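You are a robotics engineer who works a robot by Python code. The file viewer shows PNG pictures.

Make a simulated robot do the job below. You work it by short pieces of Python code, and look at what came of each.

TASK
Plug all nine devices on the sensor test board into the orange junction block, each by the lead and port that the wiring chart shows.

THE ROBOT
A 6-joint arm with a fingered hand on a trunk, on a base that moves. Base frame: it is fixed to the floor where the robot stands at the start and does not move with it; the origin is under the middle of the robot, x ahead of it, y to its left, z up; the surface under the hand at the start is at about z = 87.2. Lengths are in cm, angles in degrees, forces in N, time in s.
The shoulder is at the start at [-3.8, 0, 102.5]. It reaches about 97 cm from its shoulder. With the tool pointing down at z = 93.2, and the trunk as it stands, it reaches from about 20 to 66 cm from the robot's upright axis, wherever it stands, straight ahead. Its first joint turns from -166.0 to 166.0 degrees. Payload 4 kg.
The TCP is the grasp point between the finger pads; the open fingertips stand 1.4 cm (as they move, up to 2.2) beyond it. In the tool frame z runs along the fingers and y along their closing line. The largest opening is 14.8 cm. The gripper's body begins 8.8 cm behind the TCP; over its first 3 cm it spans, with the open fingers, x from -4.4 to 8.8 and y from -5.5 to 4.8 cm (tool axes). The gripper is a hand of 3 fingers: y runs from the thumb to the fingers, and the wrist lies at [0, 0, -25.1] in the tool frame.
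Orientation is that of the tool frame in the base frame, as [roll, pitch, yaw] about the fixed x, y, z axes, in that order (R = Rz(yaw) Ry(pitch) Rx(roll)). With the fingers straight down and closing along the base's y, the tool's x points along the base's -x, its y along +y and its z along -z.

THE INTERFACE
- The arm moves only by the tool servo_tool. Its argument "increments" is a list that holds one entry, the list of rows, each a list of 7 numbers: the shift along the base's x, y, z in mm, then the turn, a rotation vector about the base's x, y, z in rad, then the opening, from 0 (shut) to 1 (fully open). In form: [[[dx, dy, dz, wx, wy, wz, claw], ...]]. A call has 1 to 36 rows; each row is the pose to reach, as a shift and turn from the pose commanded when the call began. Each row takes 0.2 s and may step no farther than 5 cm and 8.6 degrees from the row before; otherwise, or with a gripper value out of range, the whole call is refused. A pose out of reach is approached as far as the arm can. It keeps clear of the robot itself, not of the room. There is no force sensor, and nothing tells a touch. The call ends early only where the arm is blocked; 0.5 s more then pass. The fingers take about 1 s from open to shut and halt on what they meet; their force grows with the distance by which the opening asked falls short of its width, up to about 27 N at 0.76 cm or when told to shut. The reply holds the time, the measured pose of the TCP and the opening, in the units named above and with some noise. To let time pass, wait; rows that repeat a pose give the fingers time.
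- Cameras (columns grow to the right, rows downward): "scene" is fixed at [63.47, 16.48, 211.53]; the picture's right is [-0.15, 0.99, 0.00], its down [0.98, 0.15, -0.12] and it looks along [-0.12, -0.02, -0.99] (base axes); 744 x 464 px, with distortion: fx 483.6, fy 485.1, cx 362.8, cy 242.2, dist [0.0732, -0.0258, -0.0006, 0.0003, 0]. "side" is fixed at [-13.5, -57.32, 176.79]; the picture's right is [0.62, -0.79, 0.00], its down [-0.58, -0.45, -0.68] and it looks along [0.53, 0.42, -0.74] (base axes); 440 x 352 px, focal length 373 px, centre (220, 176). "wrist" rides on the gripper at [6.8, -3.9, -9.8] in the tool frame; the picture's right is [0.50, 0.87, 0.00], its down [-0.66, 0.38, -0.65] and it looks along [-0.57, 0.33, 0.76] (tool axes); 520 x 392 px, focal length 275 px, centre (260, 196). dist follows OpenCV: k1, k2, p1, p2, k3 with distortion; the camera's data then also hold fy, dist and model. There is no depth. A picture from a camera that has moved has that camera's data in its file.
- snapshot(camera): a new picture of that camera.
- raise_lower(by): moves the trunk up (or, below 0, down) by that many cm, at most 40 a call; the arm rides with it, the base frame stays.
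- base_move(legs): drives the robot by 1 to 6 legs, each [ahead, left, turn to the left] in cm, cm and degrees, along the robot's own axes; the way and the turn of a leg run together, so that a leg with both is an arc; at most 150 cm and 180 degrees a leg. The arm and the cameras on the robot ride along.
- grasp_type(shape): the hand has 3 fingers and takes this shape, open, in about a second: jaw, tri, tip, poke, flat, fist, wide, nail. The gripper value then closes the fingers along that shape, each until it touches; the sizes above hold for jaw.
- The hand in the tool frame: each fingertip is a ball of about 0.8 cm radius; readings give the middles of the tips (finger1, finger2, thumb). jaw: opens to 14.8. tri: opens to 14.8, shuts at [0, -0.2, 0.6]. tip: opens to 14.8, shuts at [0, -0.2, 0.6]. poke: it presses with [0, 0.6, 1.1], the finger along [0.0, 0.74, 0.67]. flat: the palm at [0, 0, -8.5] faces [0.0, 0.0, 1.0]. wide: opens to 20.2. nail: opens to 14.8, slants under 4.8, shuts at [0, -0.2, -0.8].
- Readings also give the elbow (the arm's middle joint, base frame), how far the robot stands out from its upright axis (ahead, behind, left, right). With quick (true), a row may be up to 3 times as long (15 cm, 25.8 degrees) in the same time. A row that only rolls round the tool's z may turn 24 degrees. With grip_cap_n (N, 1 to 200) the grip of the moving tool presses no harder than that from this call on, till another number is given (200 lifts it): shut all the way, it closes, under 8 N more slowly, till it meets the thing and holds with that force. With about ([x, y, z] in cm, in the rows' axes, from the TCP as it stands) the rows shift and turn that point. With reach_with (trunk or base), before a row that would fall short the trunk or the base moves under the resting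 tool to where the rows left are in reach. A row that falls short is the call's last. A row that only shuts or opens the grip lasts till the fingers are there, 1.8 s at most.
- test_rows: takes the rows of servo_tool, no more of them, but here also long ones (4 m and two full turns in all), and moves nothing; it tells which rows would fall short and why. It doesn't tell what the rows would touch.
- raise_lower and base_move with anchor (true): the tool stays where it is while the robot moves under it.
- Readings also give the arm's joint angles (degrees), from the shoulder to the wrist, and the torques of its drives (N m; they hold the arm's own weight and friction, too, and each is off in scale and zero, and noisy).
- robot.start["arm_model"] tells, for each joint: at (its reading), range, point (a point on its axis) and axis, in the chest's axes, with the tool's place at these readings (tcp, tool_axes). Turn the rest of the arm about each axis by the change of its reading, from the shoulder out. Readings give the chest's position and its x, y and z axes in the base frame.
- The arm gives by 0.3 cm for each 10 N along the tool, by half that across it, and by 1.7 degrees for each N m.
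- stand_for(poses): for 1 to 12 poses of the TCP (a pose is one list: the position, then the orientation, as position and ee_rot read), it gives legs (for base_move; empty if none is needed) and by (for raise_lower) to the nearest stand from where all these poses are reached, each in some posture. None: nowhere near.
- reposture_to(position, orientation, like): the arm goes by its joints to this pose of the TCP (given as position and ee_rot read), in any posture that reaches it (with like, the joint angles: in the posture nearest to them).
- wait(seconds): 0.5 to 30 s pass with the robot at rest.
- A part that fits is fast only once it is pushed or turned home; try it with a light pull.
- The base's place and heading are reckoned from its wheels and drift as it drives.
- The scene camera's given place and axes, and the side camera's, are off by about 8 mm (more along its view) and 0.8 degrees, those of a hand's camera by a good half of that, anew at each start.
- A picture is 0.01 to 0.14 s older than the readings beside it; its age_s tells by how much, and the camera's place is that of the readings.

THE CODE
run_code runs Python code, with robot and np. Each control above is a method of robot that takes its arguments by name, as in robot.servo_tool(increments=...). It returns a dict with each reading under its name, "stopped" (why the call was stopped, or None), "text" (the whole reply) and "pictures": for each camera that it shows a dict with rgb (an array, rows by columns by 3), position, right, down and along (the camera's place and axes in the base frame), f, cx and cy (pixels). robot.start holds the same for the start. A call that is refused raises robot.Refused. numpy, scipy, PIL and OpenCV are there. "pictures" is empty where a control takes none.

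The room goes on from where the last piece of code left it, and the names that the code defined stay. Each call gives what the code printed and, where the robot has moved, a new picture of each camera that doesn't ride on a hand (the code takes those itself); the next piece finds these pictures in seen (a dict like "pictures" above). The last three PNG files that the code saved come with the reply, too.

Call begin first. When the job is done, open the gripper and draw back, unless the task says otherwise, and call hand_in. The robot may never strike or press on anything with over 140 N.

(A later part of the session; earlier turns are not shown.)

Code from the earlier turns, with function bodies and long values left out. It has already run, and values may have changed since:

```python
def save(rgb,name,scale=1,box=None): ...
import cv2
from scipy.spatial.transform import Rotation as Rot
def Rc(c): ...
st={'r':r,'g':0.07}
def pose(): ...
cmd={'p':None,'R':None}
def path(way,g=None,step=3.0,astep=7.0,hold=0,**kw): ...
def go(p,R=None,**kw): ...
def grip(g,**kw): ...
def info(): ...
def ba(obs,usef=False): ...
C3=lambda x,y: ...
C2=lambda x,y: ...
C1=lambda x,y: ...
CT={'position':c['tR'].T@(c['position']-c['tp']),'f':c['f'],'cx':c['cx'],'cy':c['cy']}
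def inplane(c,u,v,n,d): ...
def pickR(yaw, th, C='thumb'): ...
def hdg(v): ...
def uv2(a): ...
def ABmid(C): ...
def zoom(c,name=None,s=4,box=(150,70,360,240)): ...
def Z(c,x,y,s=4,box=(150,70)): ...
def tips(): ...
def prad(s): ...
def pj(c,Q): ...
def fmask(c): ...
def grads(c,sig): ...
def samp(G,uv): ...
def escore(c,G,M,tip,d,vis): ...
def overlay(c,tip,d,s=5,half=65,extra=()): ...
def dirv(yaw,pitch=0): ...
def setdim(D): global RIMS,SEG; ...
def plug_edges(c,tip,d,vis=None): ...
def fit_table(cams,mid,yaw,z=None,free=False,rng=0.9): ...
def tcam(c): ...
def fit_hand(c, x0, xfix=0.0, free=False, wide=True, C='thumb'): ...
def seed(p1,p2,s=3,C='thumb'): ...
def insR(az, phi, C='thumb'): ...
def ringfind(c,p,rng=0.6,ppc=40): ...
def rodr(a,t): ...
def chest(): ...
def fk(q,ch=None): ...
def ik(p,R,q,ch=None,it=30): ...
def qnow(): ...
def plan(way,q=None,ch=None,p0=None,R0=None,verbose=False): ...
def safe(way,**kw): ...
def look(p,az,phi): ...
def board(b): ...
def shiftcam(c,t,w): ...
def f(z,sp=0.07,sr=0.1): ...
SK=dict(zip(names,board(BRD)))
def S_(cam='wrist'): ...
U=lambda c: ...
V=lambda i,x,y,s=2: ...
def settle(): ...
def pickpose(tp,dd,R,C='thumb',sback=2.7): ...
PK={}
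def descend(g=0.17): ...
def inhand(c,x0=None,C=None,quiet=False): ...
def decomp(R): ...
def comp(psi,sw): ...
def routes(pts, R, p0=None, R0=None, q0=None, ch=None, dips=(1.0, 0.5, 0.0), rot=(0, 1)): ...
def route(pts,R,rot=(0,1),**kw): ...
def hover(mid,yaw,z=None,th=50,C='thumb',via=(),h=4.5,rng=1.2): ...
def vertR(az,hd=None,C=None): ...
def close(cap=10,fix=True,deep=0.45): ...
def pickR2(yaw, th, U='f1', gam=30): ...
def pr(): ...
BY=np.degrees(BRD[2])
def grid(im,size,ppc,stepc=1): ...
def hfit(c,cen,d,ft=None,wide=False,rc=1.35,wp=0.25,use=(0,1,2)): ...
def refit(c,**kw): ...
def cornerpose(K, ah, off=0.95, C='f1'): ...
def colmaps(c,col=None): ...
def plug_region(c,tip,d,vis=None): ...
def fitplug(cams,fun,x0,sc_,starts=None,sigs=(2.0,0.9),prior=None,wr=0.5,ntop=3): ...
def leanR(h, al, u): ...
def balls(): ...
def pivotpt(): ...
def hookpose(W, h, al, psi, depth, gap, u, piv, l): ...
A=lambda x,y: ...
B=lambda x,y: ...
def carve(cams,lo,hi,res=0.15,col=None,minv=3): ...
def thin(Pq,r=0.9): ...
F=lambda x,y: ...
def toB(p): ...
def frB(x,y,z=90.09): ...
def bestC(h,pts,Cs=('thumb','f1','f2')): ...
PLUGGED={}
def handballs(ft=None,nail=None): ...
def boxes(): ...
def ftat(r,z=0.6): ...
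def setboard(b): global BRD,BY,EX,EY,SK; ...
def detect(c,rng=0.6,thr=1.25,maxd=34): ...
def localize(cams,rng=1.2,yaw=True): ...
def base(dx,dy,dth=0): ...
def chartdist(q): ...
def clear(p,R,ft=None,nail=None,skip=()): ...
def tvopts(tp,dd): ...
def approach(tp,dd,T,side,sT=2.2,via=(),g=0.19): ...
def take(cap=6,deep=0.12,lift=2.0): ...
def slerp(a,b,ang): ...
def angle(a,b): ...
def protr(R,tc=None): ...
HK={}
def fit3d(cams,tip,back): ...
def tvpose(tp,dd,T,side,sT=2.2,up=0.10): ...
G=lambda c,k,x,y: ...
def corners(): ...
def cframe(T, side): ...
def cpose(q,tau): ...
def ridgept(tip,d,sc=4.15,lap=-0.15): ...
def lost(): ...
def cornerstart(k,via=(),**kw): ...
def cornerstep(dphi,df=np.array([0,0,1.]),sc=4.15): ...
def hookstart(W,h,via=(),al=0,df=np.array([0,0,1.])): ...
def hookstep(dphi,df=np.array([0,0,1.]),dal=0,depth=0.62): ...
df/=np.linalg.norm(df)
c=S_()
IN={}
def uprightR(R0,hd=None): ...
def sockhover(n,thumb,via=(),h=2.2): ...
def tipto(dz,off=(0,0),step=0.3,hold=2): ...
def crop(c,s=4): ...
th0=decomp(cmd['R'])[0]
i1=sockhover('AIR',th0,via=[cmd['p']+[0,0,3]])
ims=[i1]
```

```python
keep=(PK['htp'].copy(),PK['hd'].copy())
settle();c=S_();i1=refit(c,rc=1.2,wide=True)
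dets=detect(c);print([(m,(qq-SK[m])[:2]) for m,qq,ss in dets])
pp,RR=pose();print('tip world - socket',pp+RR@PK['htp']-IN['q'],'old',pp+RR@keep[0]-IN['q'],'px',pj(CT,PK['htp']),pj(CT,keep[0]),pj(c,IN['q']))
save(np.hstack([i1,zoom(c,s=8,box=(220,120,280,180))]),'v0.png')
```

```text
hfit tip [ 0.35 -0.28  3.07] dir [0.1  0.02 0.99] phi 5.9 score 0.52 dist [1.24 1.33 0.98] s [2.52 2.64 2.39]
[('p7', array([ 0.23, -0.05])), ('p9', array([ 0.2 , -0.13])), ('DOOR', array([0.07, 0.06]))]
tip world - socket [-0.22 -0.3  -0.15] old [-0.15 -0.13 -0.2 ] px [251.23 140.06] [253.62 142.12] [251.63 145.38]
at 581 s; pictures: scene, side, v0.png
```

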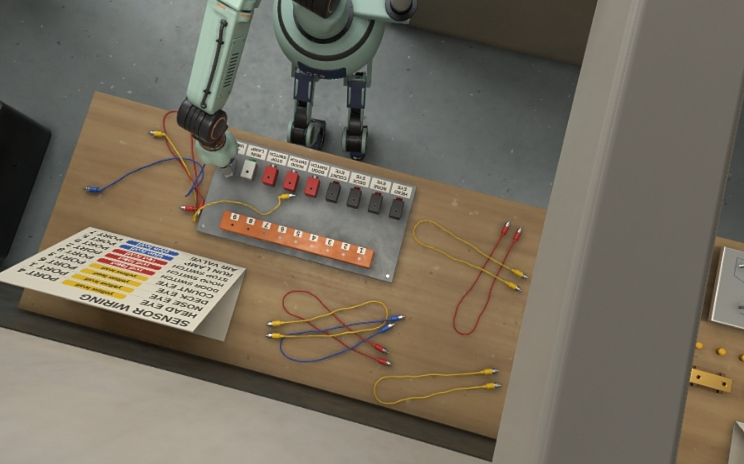

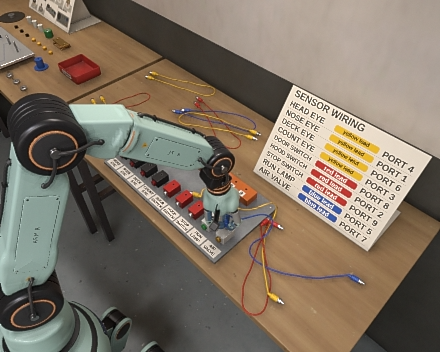

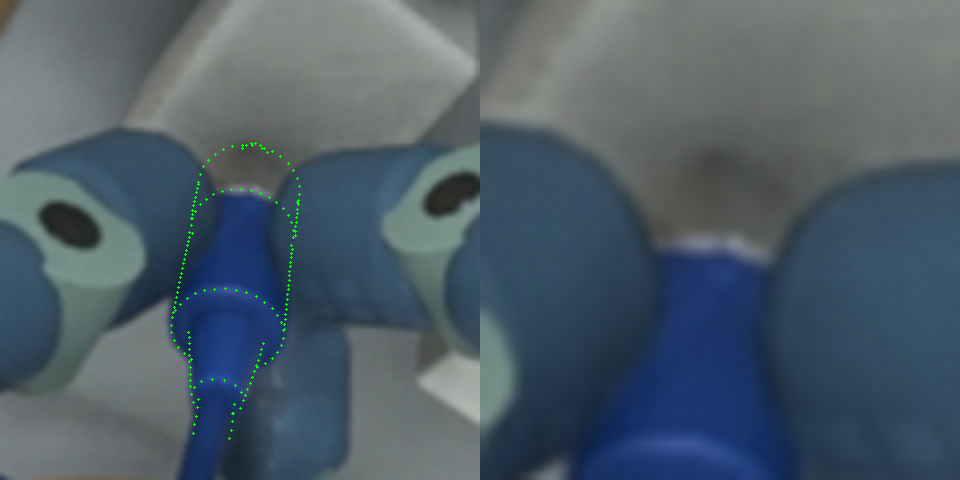

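```python
ims=[crop(c)]
for dz in (-0.45,-0.6):
    e=tipto(dz);ims.append(crop(S_()))
    if e[2]>0.4: break
save(np.hstack(ims),'v0.png')
```

```text
dz -0.45 err [-0.   -0.17  0.27] tq -13.89 0.09 [[0.93, 0.59, 0.46], [-0.78, 0.67, 0.51], [0.03, -1.31, 0.72]]
dz -0.60 err [-0.01 -0.18  0.45] tq -11.98 0.92 [[0.9, 0.49, 0.34], [-0.78, 0.67, 0.51], [0.07, -1.36, 0.54]]
at 583 s; pictures: scene, side, v0.png
```

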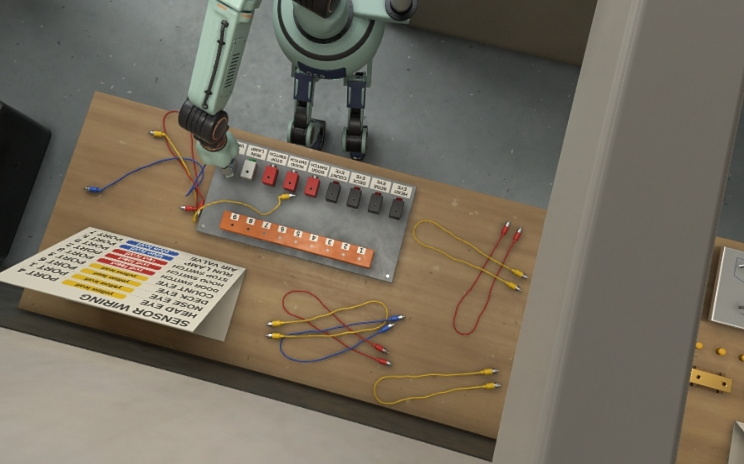

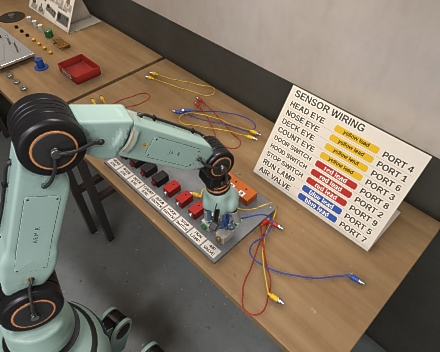

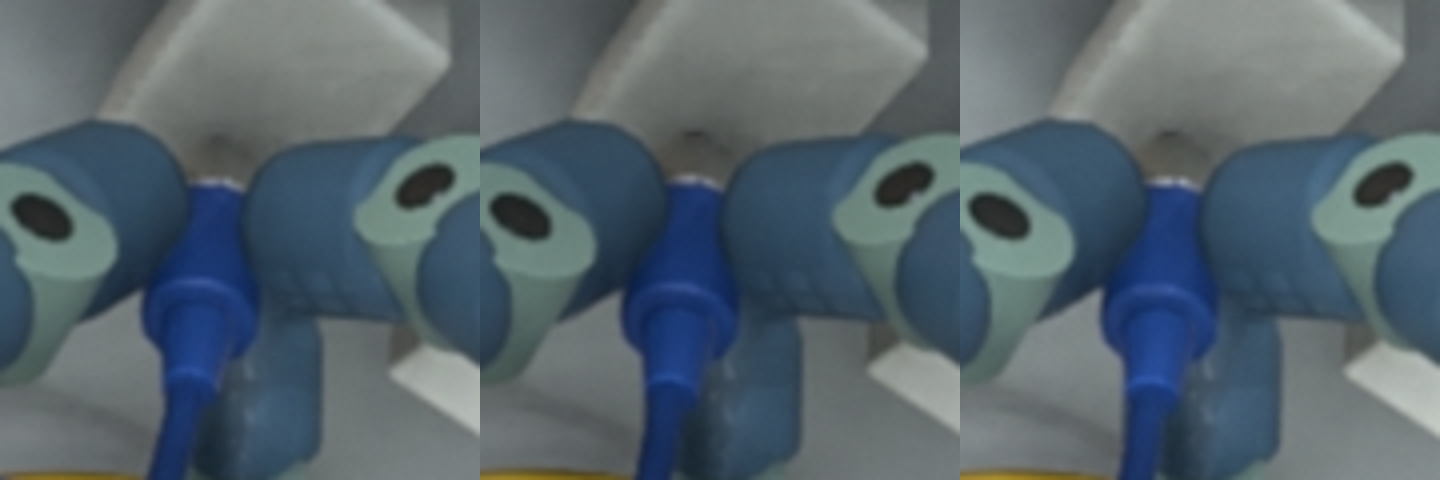

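```python
tipto(0.6);settle();c=S_();i1=refit(c,rc=1.2,wide=True)
q,s=ringfind(c,IN['q'],0.4);print(q-IN['q'],s)
ims=[i1,crop(c)]
def probe(off,dz=-0.35):
    tipto(0.3,off,hold=1);e=tipto(dz,off,step=0.25)
    pp,RR=pose();print('   reached',pp+RR@PK['htp']-IN['q']);return e
e=probe((0.08,0.1));ims.append(crop(S_()))
save(np.hstack(ims),'v0.png')
```

```text
dz 0.60 err [-0.08  0.15 -0.04] tq -18.88 -2.91 [[1.03, 0.59, 0.39], [-0.76, 0.81, 0.51], [-0.04, -1.33, 0.74]]
hfit tip [ 0.39 -0.26  3.21] dir [0.15 0.01 0.99] phi 8.6 score 0.55 dist [1.38 1.33 1.04] s [2.68 2.83 2.52]
[-0.09  0.01  0.  ] 1.492540955543518
dz 0.30 err [-0.02  0.19 -0.15] tq -19.17 -2.65 [[1.03, 0.59, 0.39], [-0.76, 0.81, 0.51], [-0.04, -1.33, 0.74]]
dz -0.35 err [ 0.1  -0.01  0.35] tq -11.75 0.11 [[1.03, 0.59, 0.39], [-0.83, 0.72, 0.52], [0.01, -1.35, 0.7]]
   reached [ 0.19  0.09 -0.  ]
at 586 s; pictures: scene, side, v0.png
```

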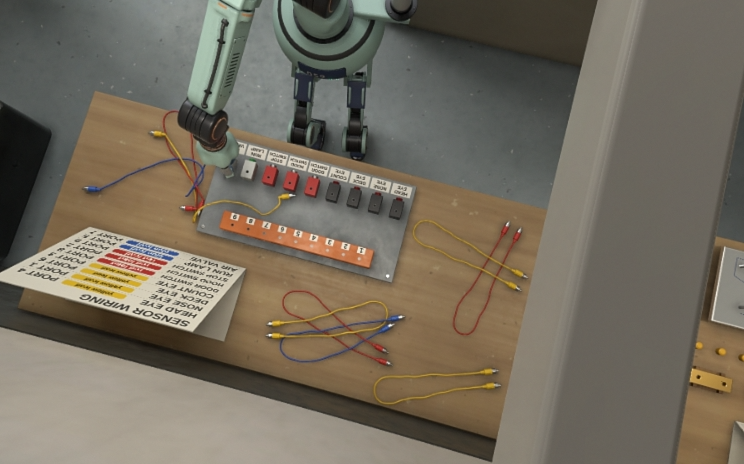

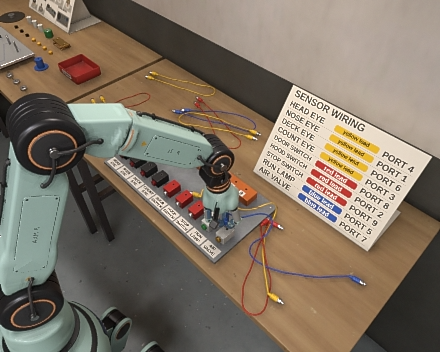

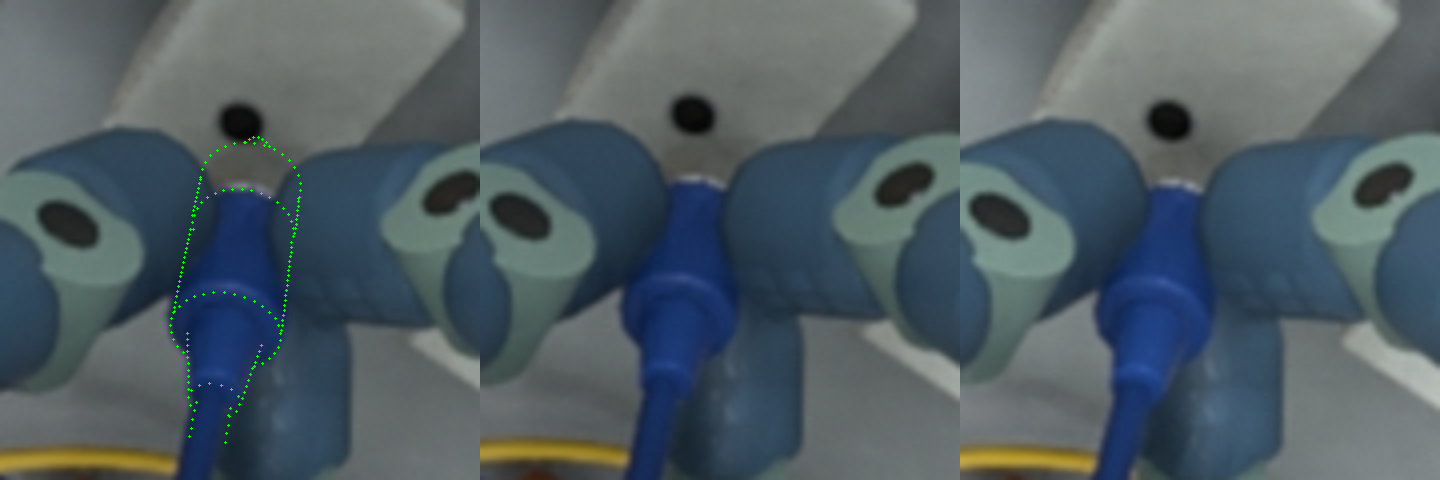

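```python
def tipworld(c,t=None):
    t=PK['htp'] if t is None else t
    return c['position']+Rc(c)@(Rc(CT).T@(t-CT['position']))
def settip(u,v,z):
    PK['htp']=inplane(CT,u,v,np.array([0,0,1.]),z)
def centre(h=0.7,n=4,tol=0.05):
    for k in range(n):
        settle();c=S_();q,s=ringfind(c,IN['q'],0.4);t=tipworld(c);e=q-t;e[2]+=h
        print('centre',e,round(s,2))
        if np.abs(e[:2]).max()<tol and abs(e[2])<0.2: break
        if k<n-1: go(cmd['p']+[e[0],e[1],e[2] if abs(e[2])>0.15 else 0],hold=1,step=0.3)
    IN['p0']=cmd['p']+[e[0],e[1],e[2]-h]
    return c
def at(dz,off=(0,0),step=0.25,hold=2):
    go(IN['p0']+[off[0],off[1],dz],hold=hold,step=step);e=pose()[0]-cmd['p']
    print('dz %.2f'%dz,'err',e,'tq',st['r']['joint torques'][1],st['r']['joint torques'][3]);return e
settip(251.7,140.7,3.2);print(PK['htp'])
tipto(0.7);c=centre();ims=[crop(c)]
at(0.2);ims.append(crop(S_()));at(-0.15);ims.append(crop(S_()))
def spiral(dz,r1=0.3,turns=3.5,n=70):
    t=np.linspace(0,1,n)**0.7
    path([(IN['p0']+[r1*k*np.cos(2*np.pi*turns*k),r1*k*np.sin(2*np.pi*turns*k),dz],None) for k in t],astep=4)
spiral(-0.15);at(-0.15);ims.append(crop(S_()))
save(np.hstack(ims),'v0.png')
```

```text
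[ 0.27 -0.2   3.2 ]
dz 0.70 err [-0.01  0.09 -0.18] tq -19.04 -3.17 [[1.03, 0.59, 0.39], [-0.83, 0.72, 0.52], [0.01, -1.35, 0.7]]
centre [-0.01 -0.26  0.23] 1.43
centre [ 0.08  0.06 -0.19] 1.51
centre [ 0.03 -0.06  0.11] 1.32
centre [-0.13  0.02  0.22] 1.44
dz 0.20 err [ 0.11  0.05 -0.05] tq -18.79 -3.14
dz -0.15 err [-0.01 -0.07 -0.1 ] tq -18.29 -2.63
dz -0.15 err [-0.15  0.08 -0.15] tq -17.91 -3.18
at 609 s; pictures: scene, side, v0.png
```

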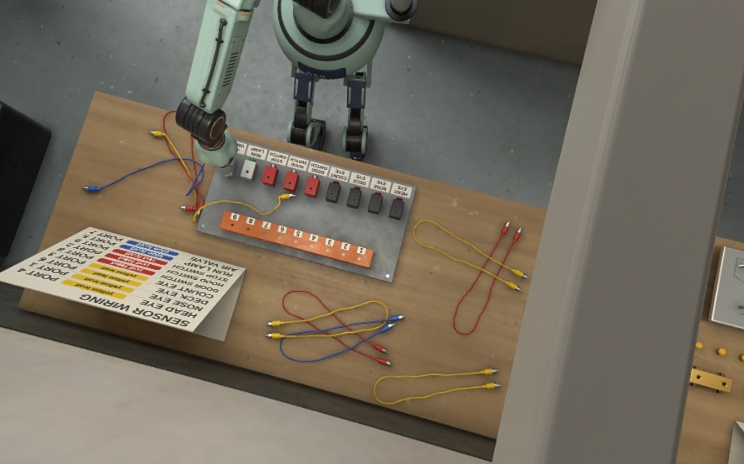

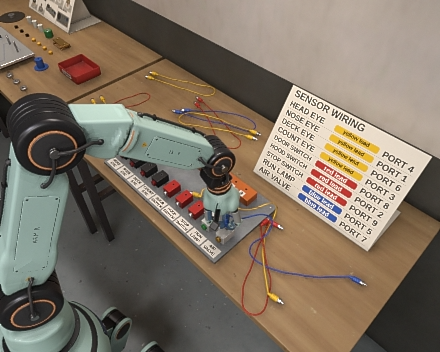

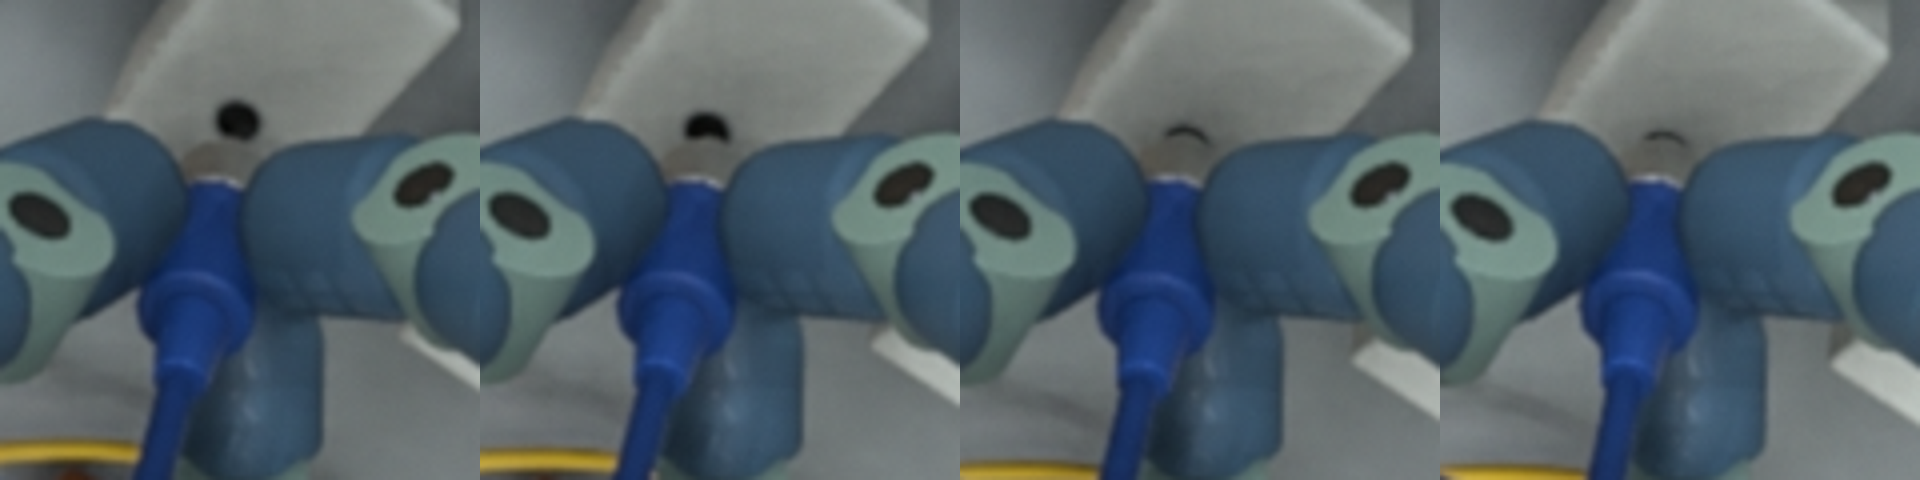

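```python
import inspect
for dz in [-0.3,-0.45,-0.6]:
    e=at(dz)
    if e[2]>0.15: break
c=S_();save(crop(c,5),'a.png')
```

```text
dz -0.30 err [ 0.01  0.03 -0.09] tq -17.03 -2.57
dz -0.45 err [-0.1   0.02  0.05] tq -16.38 -1.76
dz -0.60 err [ 0.04 -0.    0.23] tq -15.5 -1.39
at 611 s; pictures: scene, side, a.png
```

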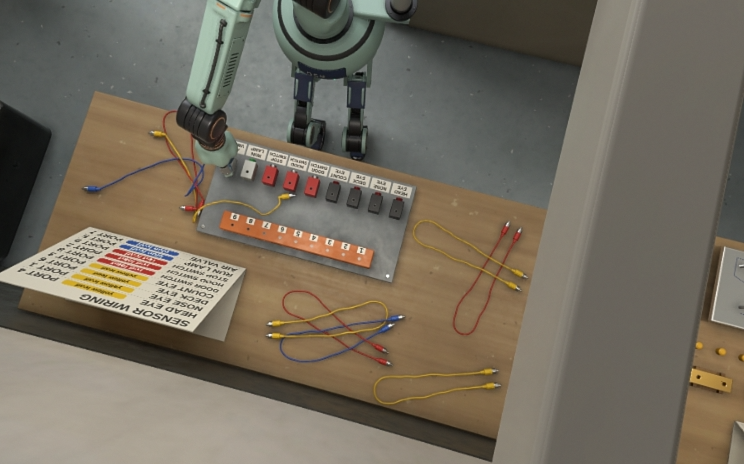

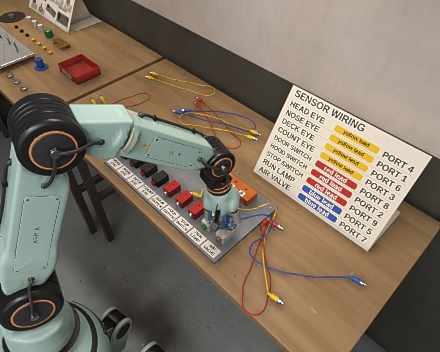

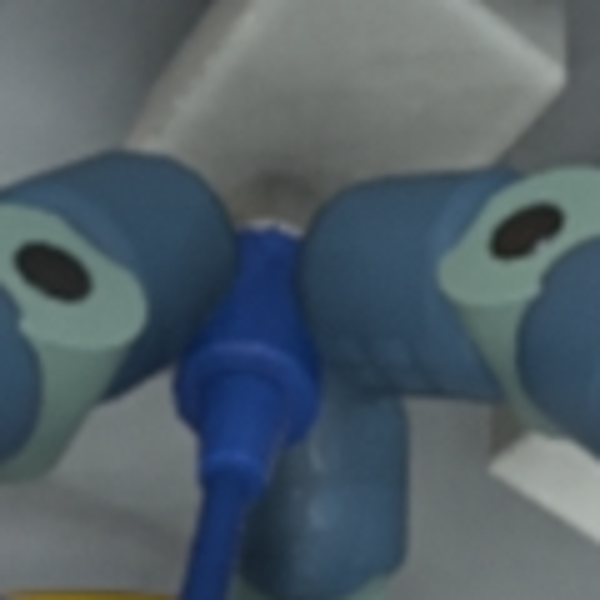

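```python
from PIL import Image, ImageDraw
def px(c,P): 
    v=np.asarray(P)-c['position'];z=v@c['along'];return np.array([c['cx']+c['f']*(v@c['right'])/z,c['cy']+c['f']*(v@c['down'])/z])
def modelview(c,q=None,s=8,box=(222,112,282,182)):
    im=Image.fromarray(c['rgb']).crop(box).resize(((box[2]-box[0])*s,(box[3]-box[1])*s),Image.BICUBIC)
    a=np.asarray(im).astype(float);a=np.clip((a-a.min())/(np.percentile(a,99.5)-a.min()),0,1)**0.8*255
    im0=Image.fromarray(a.astype(np.uint8));im=im0.copy();d=ImageDraw.Draw(im)
    def ring(cen,n,r,col):
        u=np.cross(n,[1,0,0.01]);u/=np.linalg.norm(u);w=np.cross(n,u)
        P=[tuple((px(c,cen+r*(np.cos(t)*u+np.sin(t)*w))+0.5-box[:2])*s) for t in np.linspace(0,2*np.pi,40)]
        d.line(P,fill=col,width=1)
    tp=c['tp']+c['tR']@PK['htp'];dd=c['tR']@PK['hd']
    for ss,r in [(0,0.2),(0.88,0.2),(0.88,0.42),(1.79,0.65),(3.61,0.65),(4.64,0.3)]: ring(tp-dd*ss,dd,r,(255,255,0))
    if q is not None: ring(q,np.array([0,0,1.]),0.33,(255,0,0))
    W=Image.new('RGB',(im.width*2,im.height));W.paste(im0,(0,0));W.paste(im,(im.width,0));return W
modelview(c,IN['q']).save('a.png')
print(c['tp']+c['tR']@PK['htp'],IN['q'],c['tR']@PK['hd'])
```

```text
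[ 33.53 -23.83  89.98] [ 33.53 -23.57  90.09] [-0.07 -0.08 -0.99]
at 611 s; pictures: a.png
```

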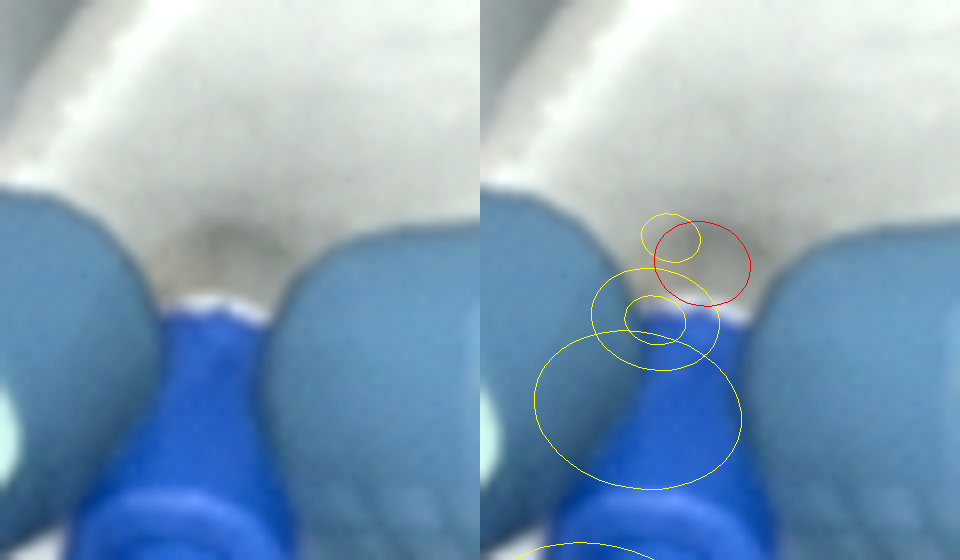

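```python
print(PK['htp'],PK['hd'],px(CT,PK['htp']),px(c,c['tp']+c['tR']@PK['htp']),CT.keys())
print(st['r']['fingertips'])
```

```text
[ 0.27 -0.2   3.2 ] [0.15 0.01 0.99] [251.7 140.7] [245.39 141.29] dict_keys(['position', 'f', 'cx', 'cy', 'right', 'down', 'along'])
[[0.88, 0.51, 0.41], [-0.71, 0.84, 0.48], [-0.02, -1.32, 0.64]]
at 611 s; pictures: none, as the robot has not moved
```

```python
def modelview(c,q=None,s=8,box=(222,112,282,182)):
    im=Image.fromarray(c['rgb']).crop(box).resize(((box[2]-box[0])*s,(box[3]-box[1])*s),Image.BICUBIC)
    a=np.asarray(im).astype(float);a=np.clip((a-a.min())/(np.percentile(a,99.5)-a.min()),0,1)**1.0*255
    im0=Image.fromarray(a.astype(np.uint8));im=im0.copy();d=ImageDraw.Draw(im)
    def ring(c,cen,n,r,col):
        u=np.cross(n,[1,0,0.01]);u/=np.linalg.norm(u);w=np.cross(n,u)
        P=[tuple((px(c,cen+r*(np.cos(t)*u+np.sin(t)*w))+0.5-box[:2])*s) for t in np.linspace(0,2*np.pi,40)]
        d.line(P,fill=col,width=1)
    tp=PK['htp'];dd=PK['hd']
    for ss,r in [(0,0.2),(0.88,0.2),(0.88,0.55),(1.79,0.65),(3.61,0.65),(4.64,0.3)]: ring(CT,tp-dd*ss,dd,r,(255,255,0))
    if q is not None:
        ring(c,q,np.array([0,0,1.]),0.33,(255,0,0))
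    W=Image.new('RGB',(im.width*2,im.height));W.paste(im0,(0,0));W.paste(im,(im.width,0));return W
modelview(c,IN['q']).save('a.png'); print(tipworld(c),IN['q'],c['tp'],pose()[0])
settle();c2=S_();print(tipworld(c2),c2['tp'])
```

```text
[ 33.45 -23.51  89.76] [ 33.53 -23.57  90.09] [ 33.55 -23.33  93.16] [ 33.55 -23.33  93.16]
[ 33.45 -23.52  89.76] [ 33.55 -23.33  93.16]
at 611 s; pictures: scene, side, a.png
```

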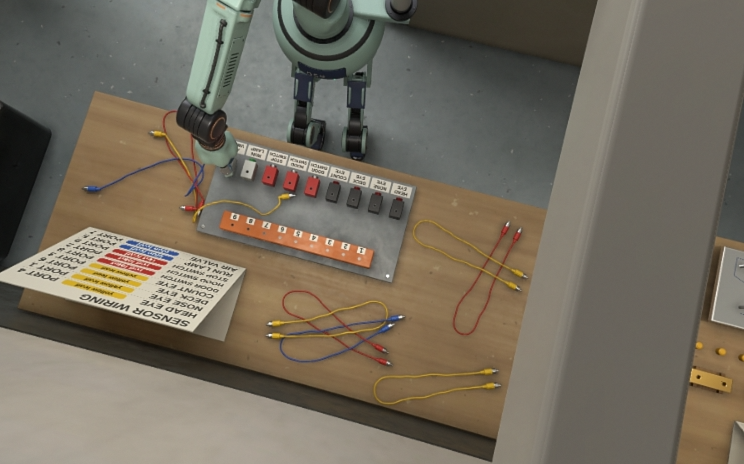

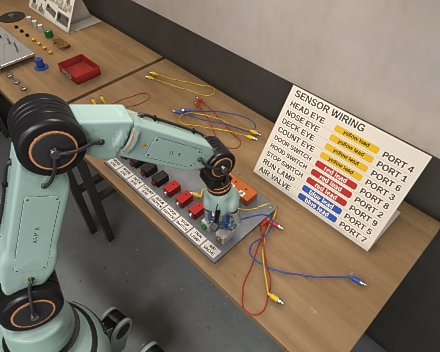

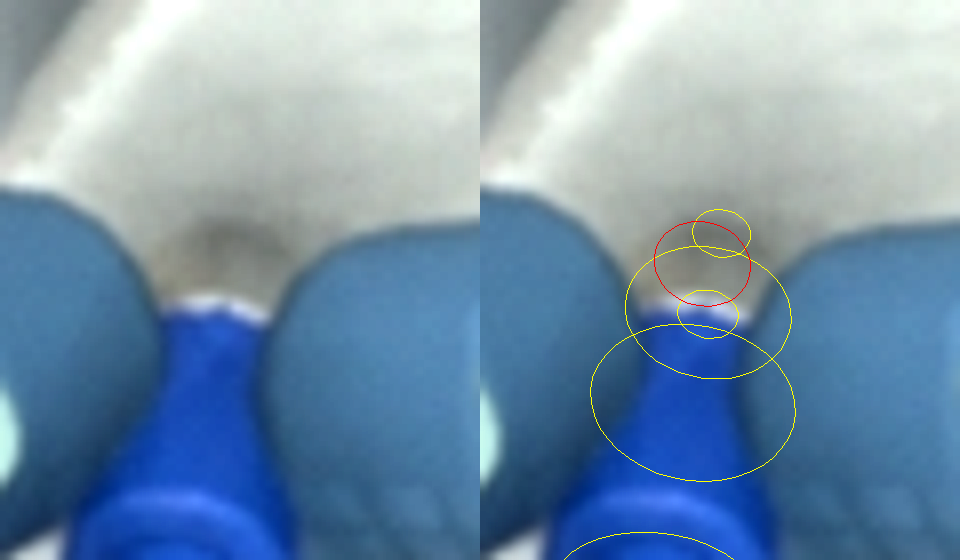

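```python
def tq(): t=st['r']['joint torques'];return t[1],t[3]
u=c['along'][:2]/np.linalg.norm(c['along'][:2]);w=np.array([-u[1],u[0]])
ims=[]
for a in [-0.12,-0.24,-0.36]:
    e=at(-0.55,u*a);c=S_();print(tipworld(c),st['r']['fingertips']);ims.append(modelview(c,IN['q'],s=6))
W=Image.new('RGB',(ims[0].width,ims[0].height*3))
for i,m in enumerate(ims): W.paste(m,(0,i*m.height))
W.save('a.png')
```

```text
dz -0.55 err [-0.    0.1   0.09] tq -16.47 -2.12
[ 33.2  -23.59  89.91] [[0.88, 0.51, 0.41], [-0.71, 0.84, 0.48], [-0.02, -1.32, 0.64]]
dz -0.55 err [-0.01  0.12  0.01] tq -17.01 -1.47
[ 33.22 -23.67  89.88] [[0.88, 0.51, 0.41], [-0.71, 0.84, 0.48], [-0.02, -1.32, 0.64]]
dz -0.55 err [-0.06  0.06  0.03] tq -16.98 -1.19
[ 33.   -23.73  89.86] [[0.88, 0.51, 0.41], [-0.71, 0.84, 0.48], [-0.02, -1.32, 0.64]]
at 613 s; pictures: scene, side, a.png
```

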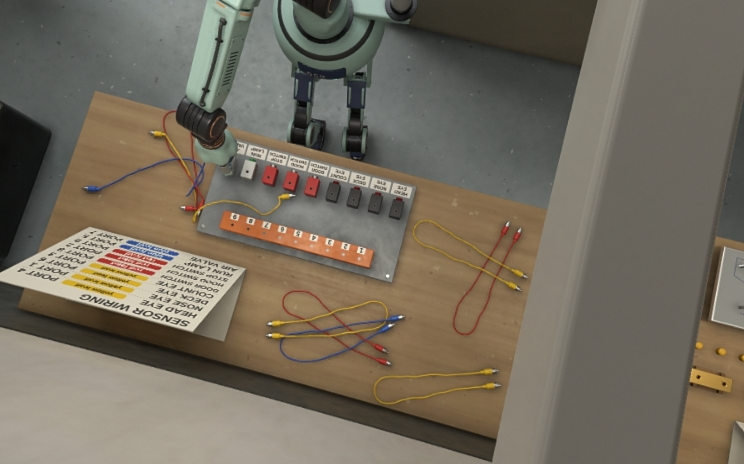

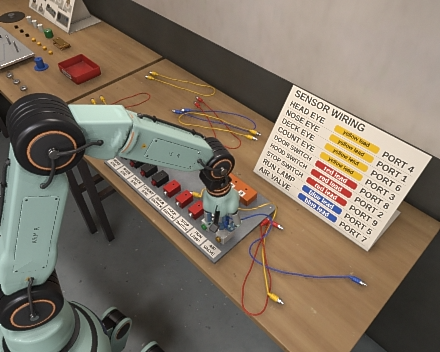

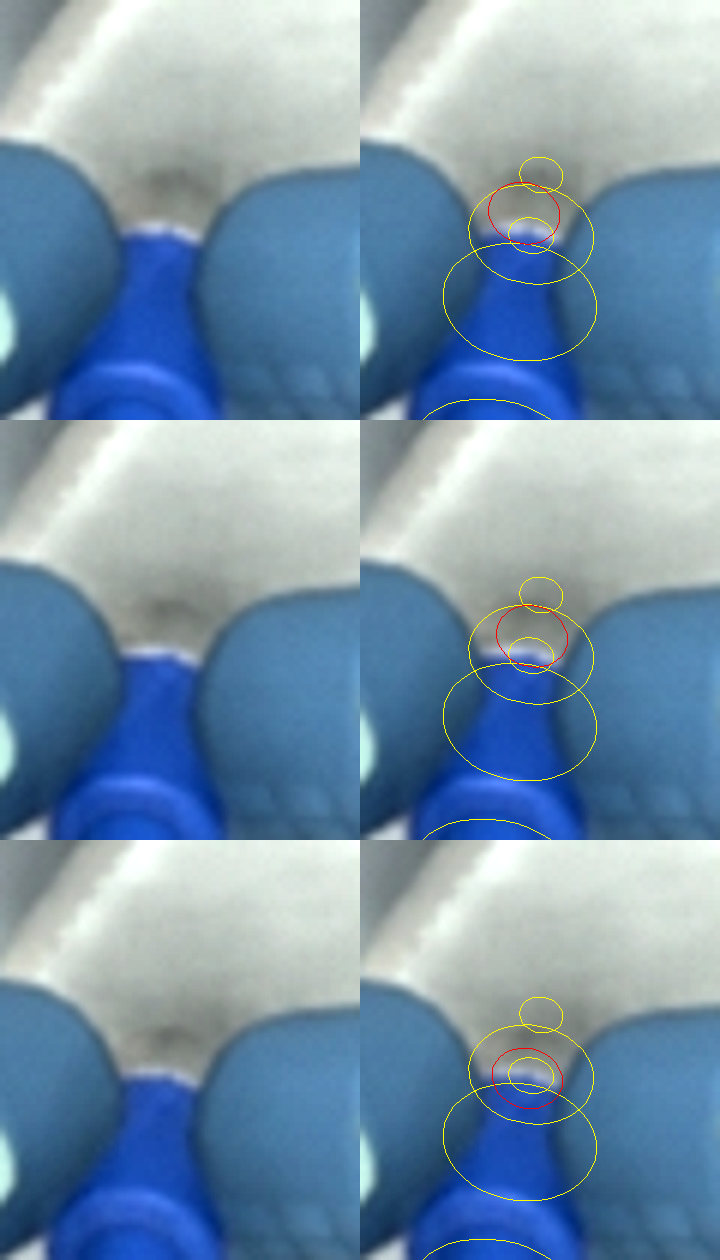

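```python
at(-0.55,(0,0));at(0.4,(0,0))
def touch(off,dzs=(-0.2,-0.4,-0.6),show=True):
    go(IN['p0']+[off[0],off[1],0.3],hold=1,step=0.3)
    for dz in dzs:
        go(IN['p0']+[off[0],off[1],dz],hold=2,step=0.25)
        zz=[];tt=[]
        for k in range(3):
            c=S_();zz.append(tipworld(c))
        print('off',np.round(off,2),'dz',dz,'pose-p0',pose()[0]-IN['p0'],'tipcam-q',np.mean(zz,0)-IN['q'],'tq',tq())
    return c
c1=touch(-u*0.0+w*0.75)
go(IN['p0']+[*(w*0.75),0.3],hold=1,step=0.3)
c2=touch(u*0.25)
ims=[modelview(k,IN['q'],s=6) for k in (c1,c2)]
def vstack(ims):
    W=Image.new('RGB',(max(m.width for m in ims),sum(m.height for m in ims)));y=0
    for m in ims: W.paste(m,(0,y));y+=m.height
    return W
vstack(ims).save('a.png')
```

```text
dz -0.55 err [-0.17 -0.1  -0.01] tq -16.37 -2.38
dz 0.40 err [-0.08 -0.06 -0.12] tq -18.38 -3.37
off [-0.28  0.7 ] dz -0.2 pose-p0 [-0.31  0.68 -0.21] tipcam-q [-0.37  0.63  0.16] tq (-16.88, -2.23)
off [-0.28  0.7 ] dz -0.4 pose-p0 [-0.3   0.68 -0.24] tipcam-q [-0.36  0.63  0.13] tq (-14.81, -0.93)
off [-0.28  0.7 ] dz -0.6 pose-p0 [-0.24  0.67 -0.27] tipcam-q [-0.31  0.64 -0.01] tq (-11.84, -0.35)
off [0.23 0.09] dz -0.2 pose-p0 [ 0.1   0.08 -0.25] tipcam-q [ 0.01 -0.1   0.09] tq (-17.13, -2.65)
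off [0.23 0.09] dz -0.4 pose-p0 [ 0.24  0.02 -0.16] tipcam-q [ 0.24 -0.   -0.04] tq (-15.02, -0.85)
off [0.23 0.09] dz -0.6 pose-p0 [ 0.16 -0.   -0.56] tipcam-q [ 0.12 -0.01 -0.24] tq (-14.86, -2.1)
at 623 s; pictures: scene, side, a.png
```

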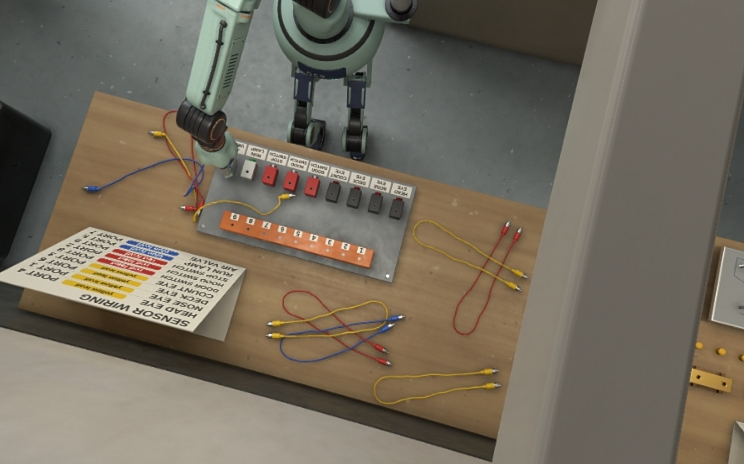

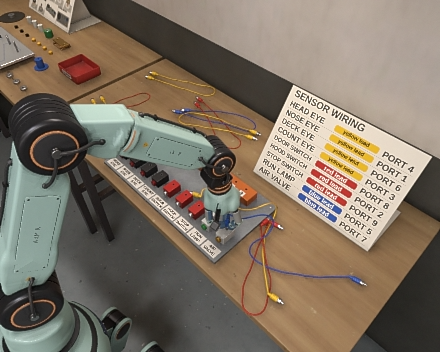

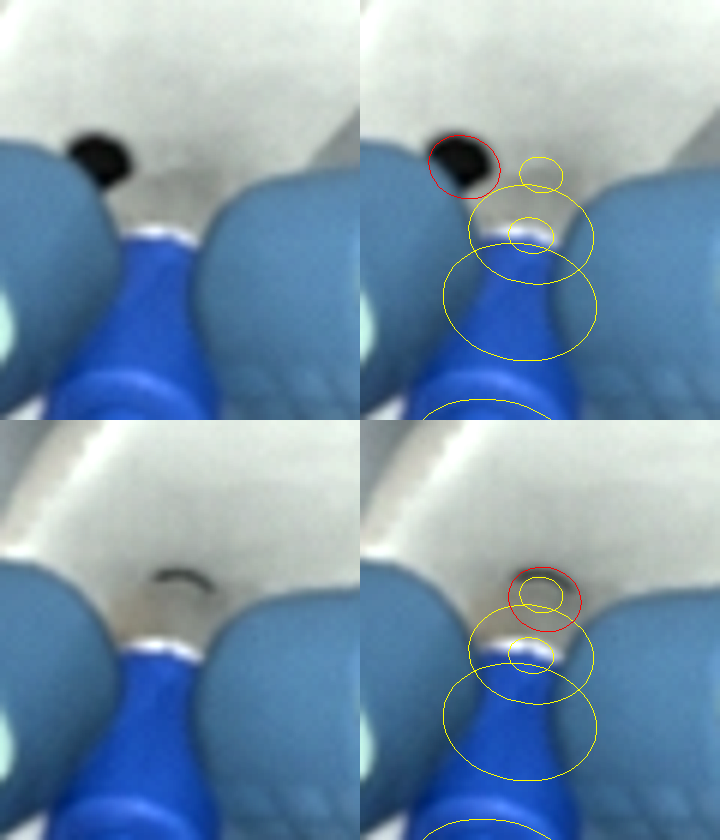

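```python
off=u*0.22
for dz in [-0.85,-1.1,-1.3,-1.5]:
    e=at(dz,off);print('   depth',-(pose()[0]-IN['p0'])[2]-0.22,st['r']['fingertips'])
    if tq()[0]>-9: break
c=S_();modelview(c,IN['q']).save('a.png')
```

```text
dz -0.85 err [-0.09  0.01  0.21] tq -15.77 -1.28
   depth 0.4245062308224721 [[0.91, 0.56, 0.44], [-0.67, 0.75, 0.48], [0.01, -1.28, 0.7]]
dz -1.10 err [-0.01  0.05  0.31] tq -12.05 -0.85
   depth 0.5745062308224778 [[0.85, 0.42, 0.42], [-0.73, 0.77, 0.57], [0.01, -1.28, 0.7]]
dz -1.30 err [-0.07 -0.    0.41] tq -11.01 0.73
   depth 0.6745062308224721 [[0.85, 0.42, 0.42], [-0.73, 0.77, 0.57], [0.0, -1.43, 0.66]]
dz -1.50 err [0.03 0.08 0.38] tq -12.02 -0.34
   depth 0.904506230822476 [[0.99, 0.44, 0.36], [-0.73, 0.77, 0.57], [0.0, -1.43, 0.66]]
at 626 s; pictures: scene, side, a.png
```

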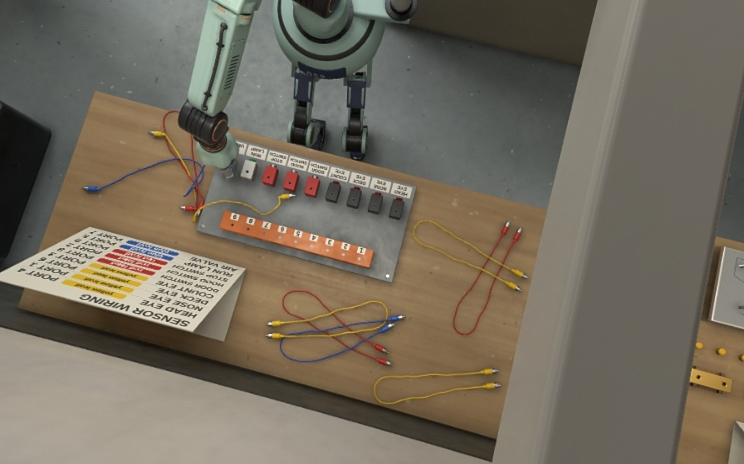

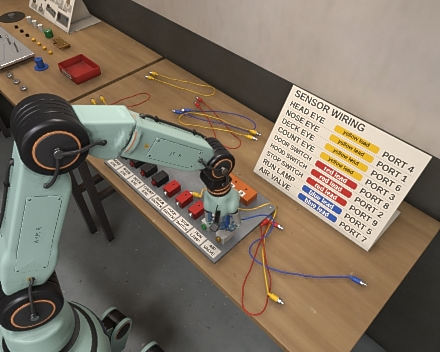

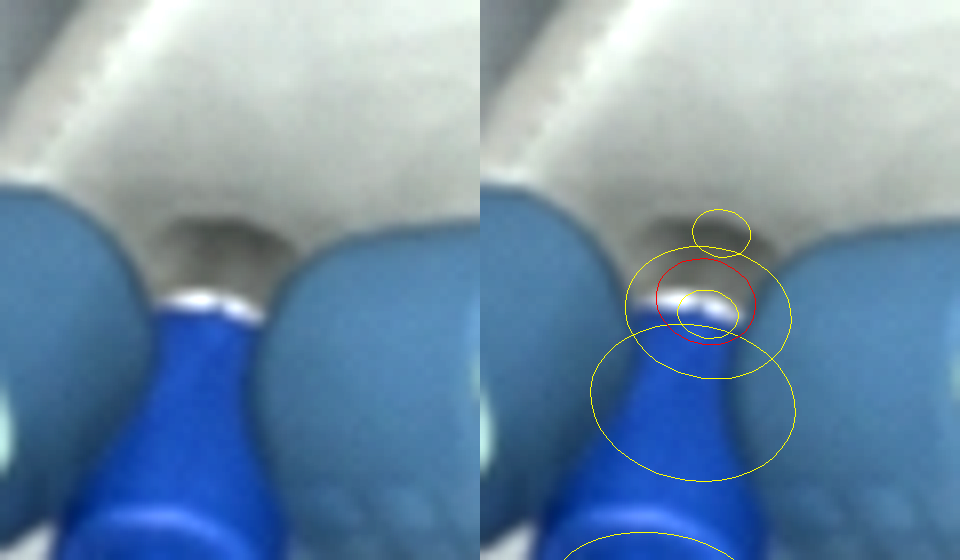

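```python
for dz in [-1.7,-1.85]:
    e=at(dz,off);print('   depth',-(pose()[0]-IN['p0'])[2]-0.22,st['r']['fingertips'])
    if tq()[0]>-7: break
c=S_();m1=modelview(c,IN['q'],s=6)
for dz in [-1.4,-1.15,-1.0]:
    e=at(dz,off);print('   depth',-(pose()[0]-IN['p0'])[2]-0.22,st['r']['fingertips'])
c=S_();m2=modelview(c,IN['q'],s=6);vstack([m1,m2]).save('a.png')
```

```text
dz -1.70 err [-0.11  0.04  0.57] tq -10.91 0.37
   depth 0.914506230822467 [[0.99, 0.44, 0.36], [-0.73, 0.77, 0.57], [0.0, -1.43, 0.66]]
dz -1.85 err [-0.15  0.02  0.69] tq -8.48 0.53
   depth 0.9445062308224681 [[0.99, 0.44, 0.36], [-0.73, 0.77, 0.57], [0.0, -1.43, 0.66]]
dz -1.40 err [-0.13 -0.    0.3 ] tq -14.42 -1.39
   depth 0.8845062308224658 [[0.99, 0.44, 0.36], [-0.73, 0.77, 0.57], [0.0, -1.43, 0.66]]
dz -1.15 err [-0.13 -0.    0.07] tq -16.11 -2.69
   depth 0.8645062308224698 [[0.99, 0.44, 0.36], [-0.73, 0.77, 0.57], [0.0, -1.43, 0.66]]
dz -1.00 err [-0.03 -0.11 -0.18] tq -18.59 -3.48
   depth 0.9645062308224783 [[0.99, 0.44, 0.36], [-0.73, 0.77, 0.57], [0.0, -1.43, 0.66]]
at 630 s; pictures: scene, side, a.png
```

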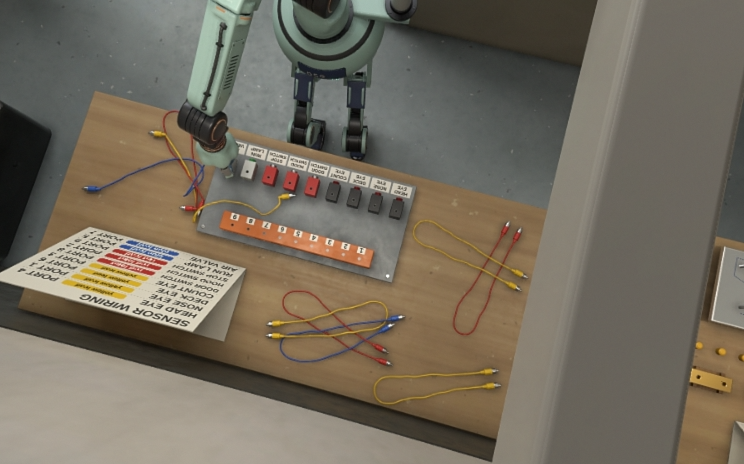

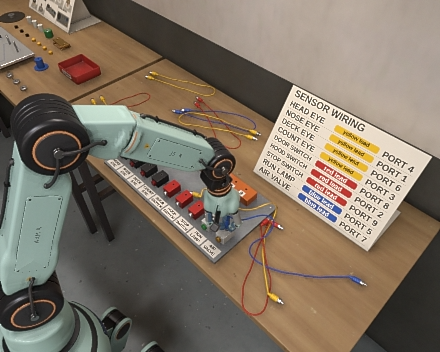

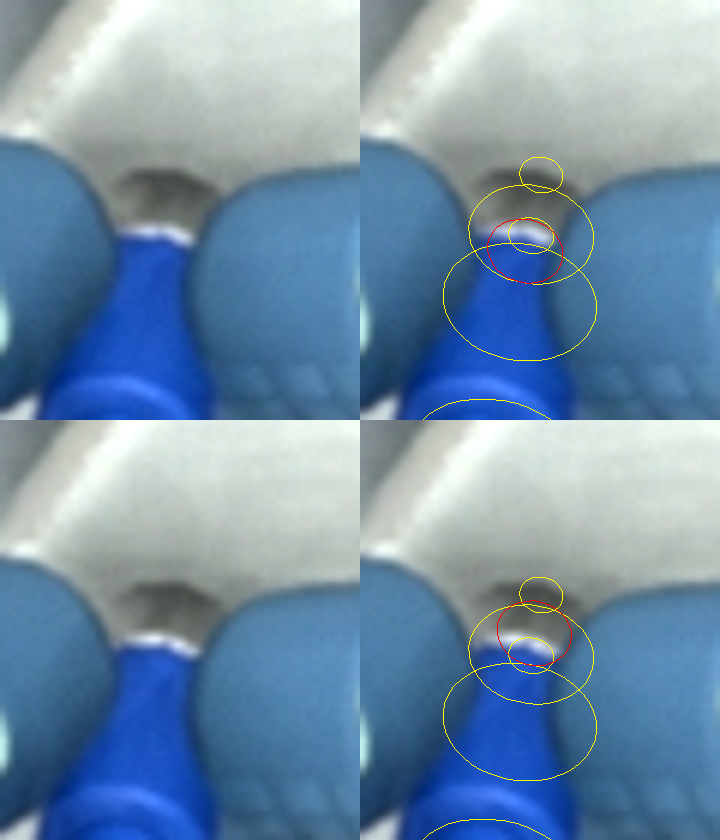

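```python
at(-1.6,off);at(-1.15,off)
grip(0.25);print(st['r']['fingertips'])
c=S_();save(zoom(c,s=2,box=(100,50,420,392)),'a.png')
go(cmd['p']+[0,0,3],step=0.6);go(cmd['p']+[0,0,7],step=2,hold=1)
PLUGGED['AIR']=1 if isinstance(PLUGGED,dict) else None
c=S_();save(zoom(c,s=2,box=(0,0,520,392)),'b.png');print(PLUGGED)
```

```text
dz -1.60 err [-0.07 -0.04  0.47] tq -13.09 -0.37
dz -1.15 err [-0.18 -0.06 -0.12] tq -17.31 -2.29
[[2.32, 1.27, 0.58], [-2.3, 1.27, 0.65], [-0.03, -2.73, 0.65]]
{'AIR': 1}
at 636 s; pictures: scene, side, a.png, b.png
```

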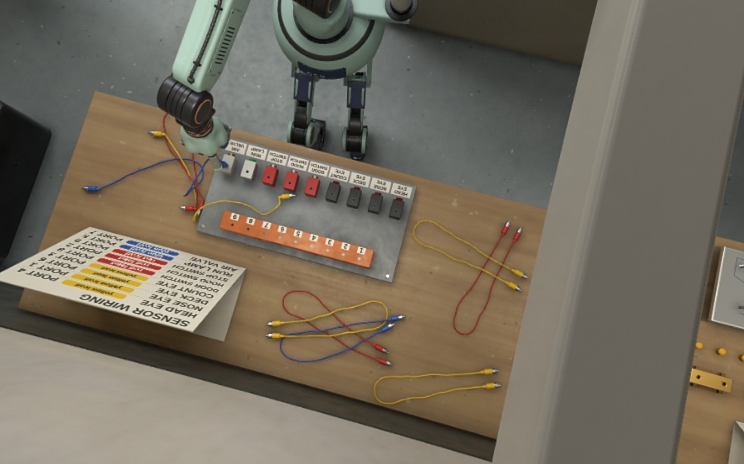

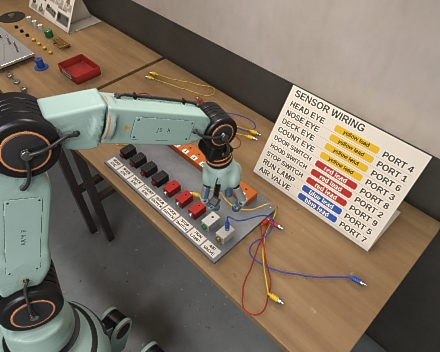

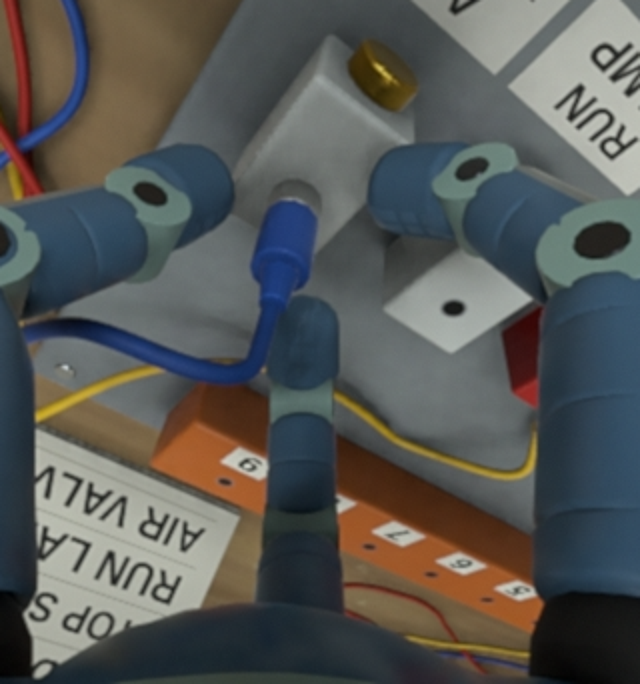

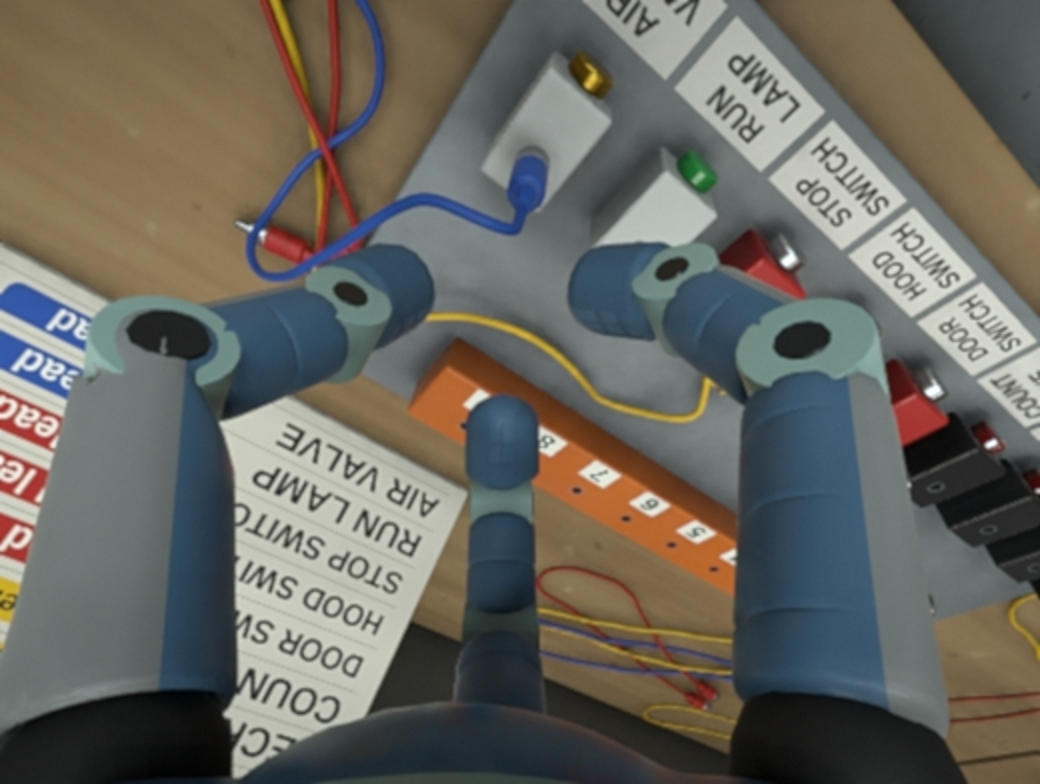

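```python
go(cmd['p']+[-4,-8,10],g=0.6,hold=1)
c=S_();save(zoom(c,s=2,box=(0,0,520,392)),'a.png');info()
```

```text
{'position': [29.71, -31.02, 112.36], 'ee_rot': [-175.0, 4.6, 178.9], 'grip_width': 8.88, 'fingertips': [[4.56, 2.61, 0.58], [-4.48, 2.6, 0.58], [-0.02, -5.19, 0.51]], 'joint angles': [36.7, 0.9, 0.0, 88.9, 5.0, 74.8, -125.8], 'robot x, y, heading': [-7.01, -5.48, -0.2], 'trunk travel left (down, up)': [-17.5, 14.2]}
at 638 s; pictures: scene, side, a.png
```

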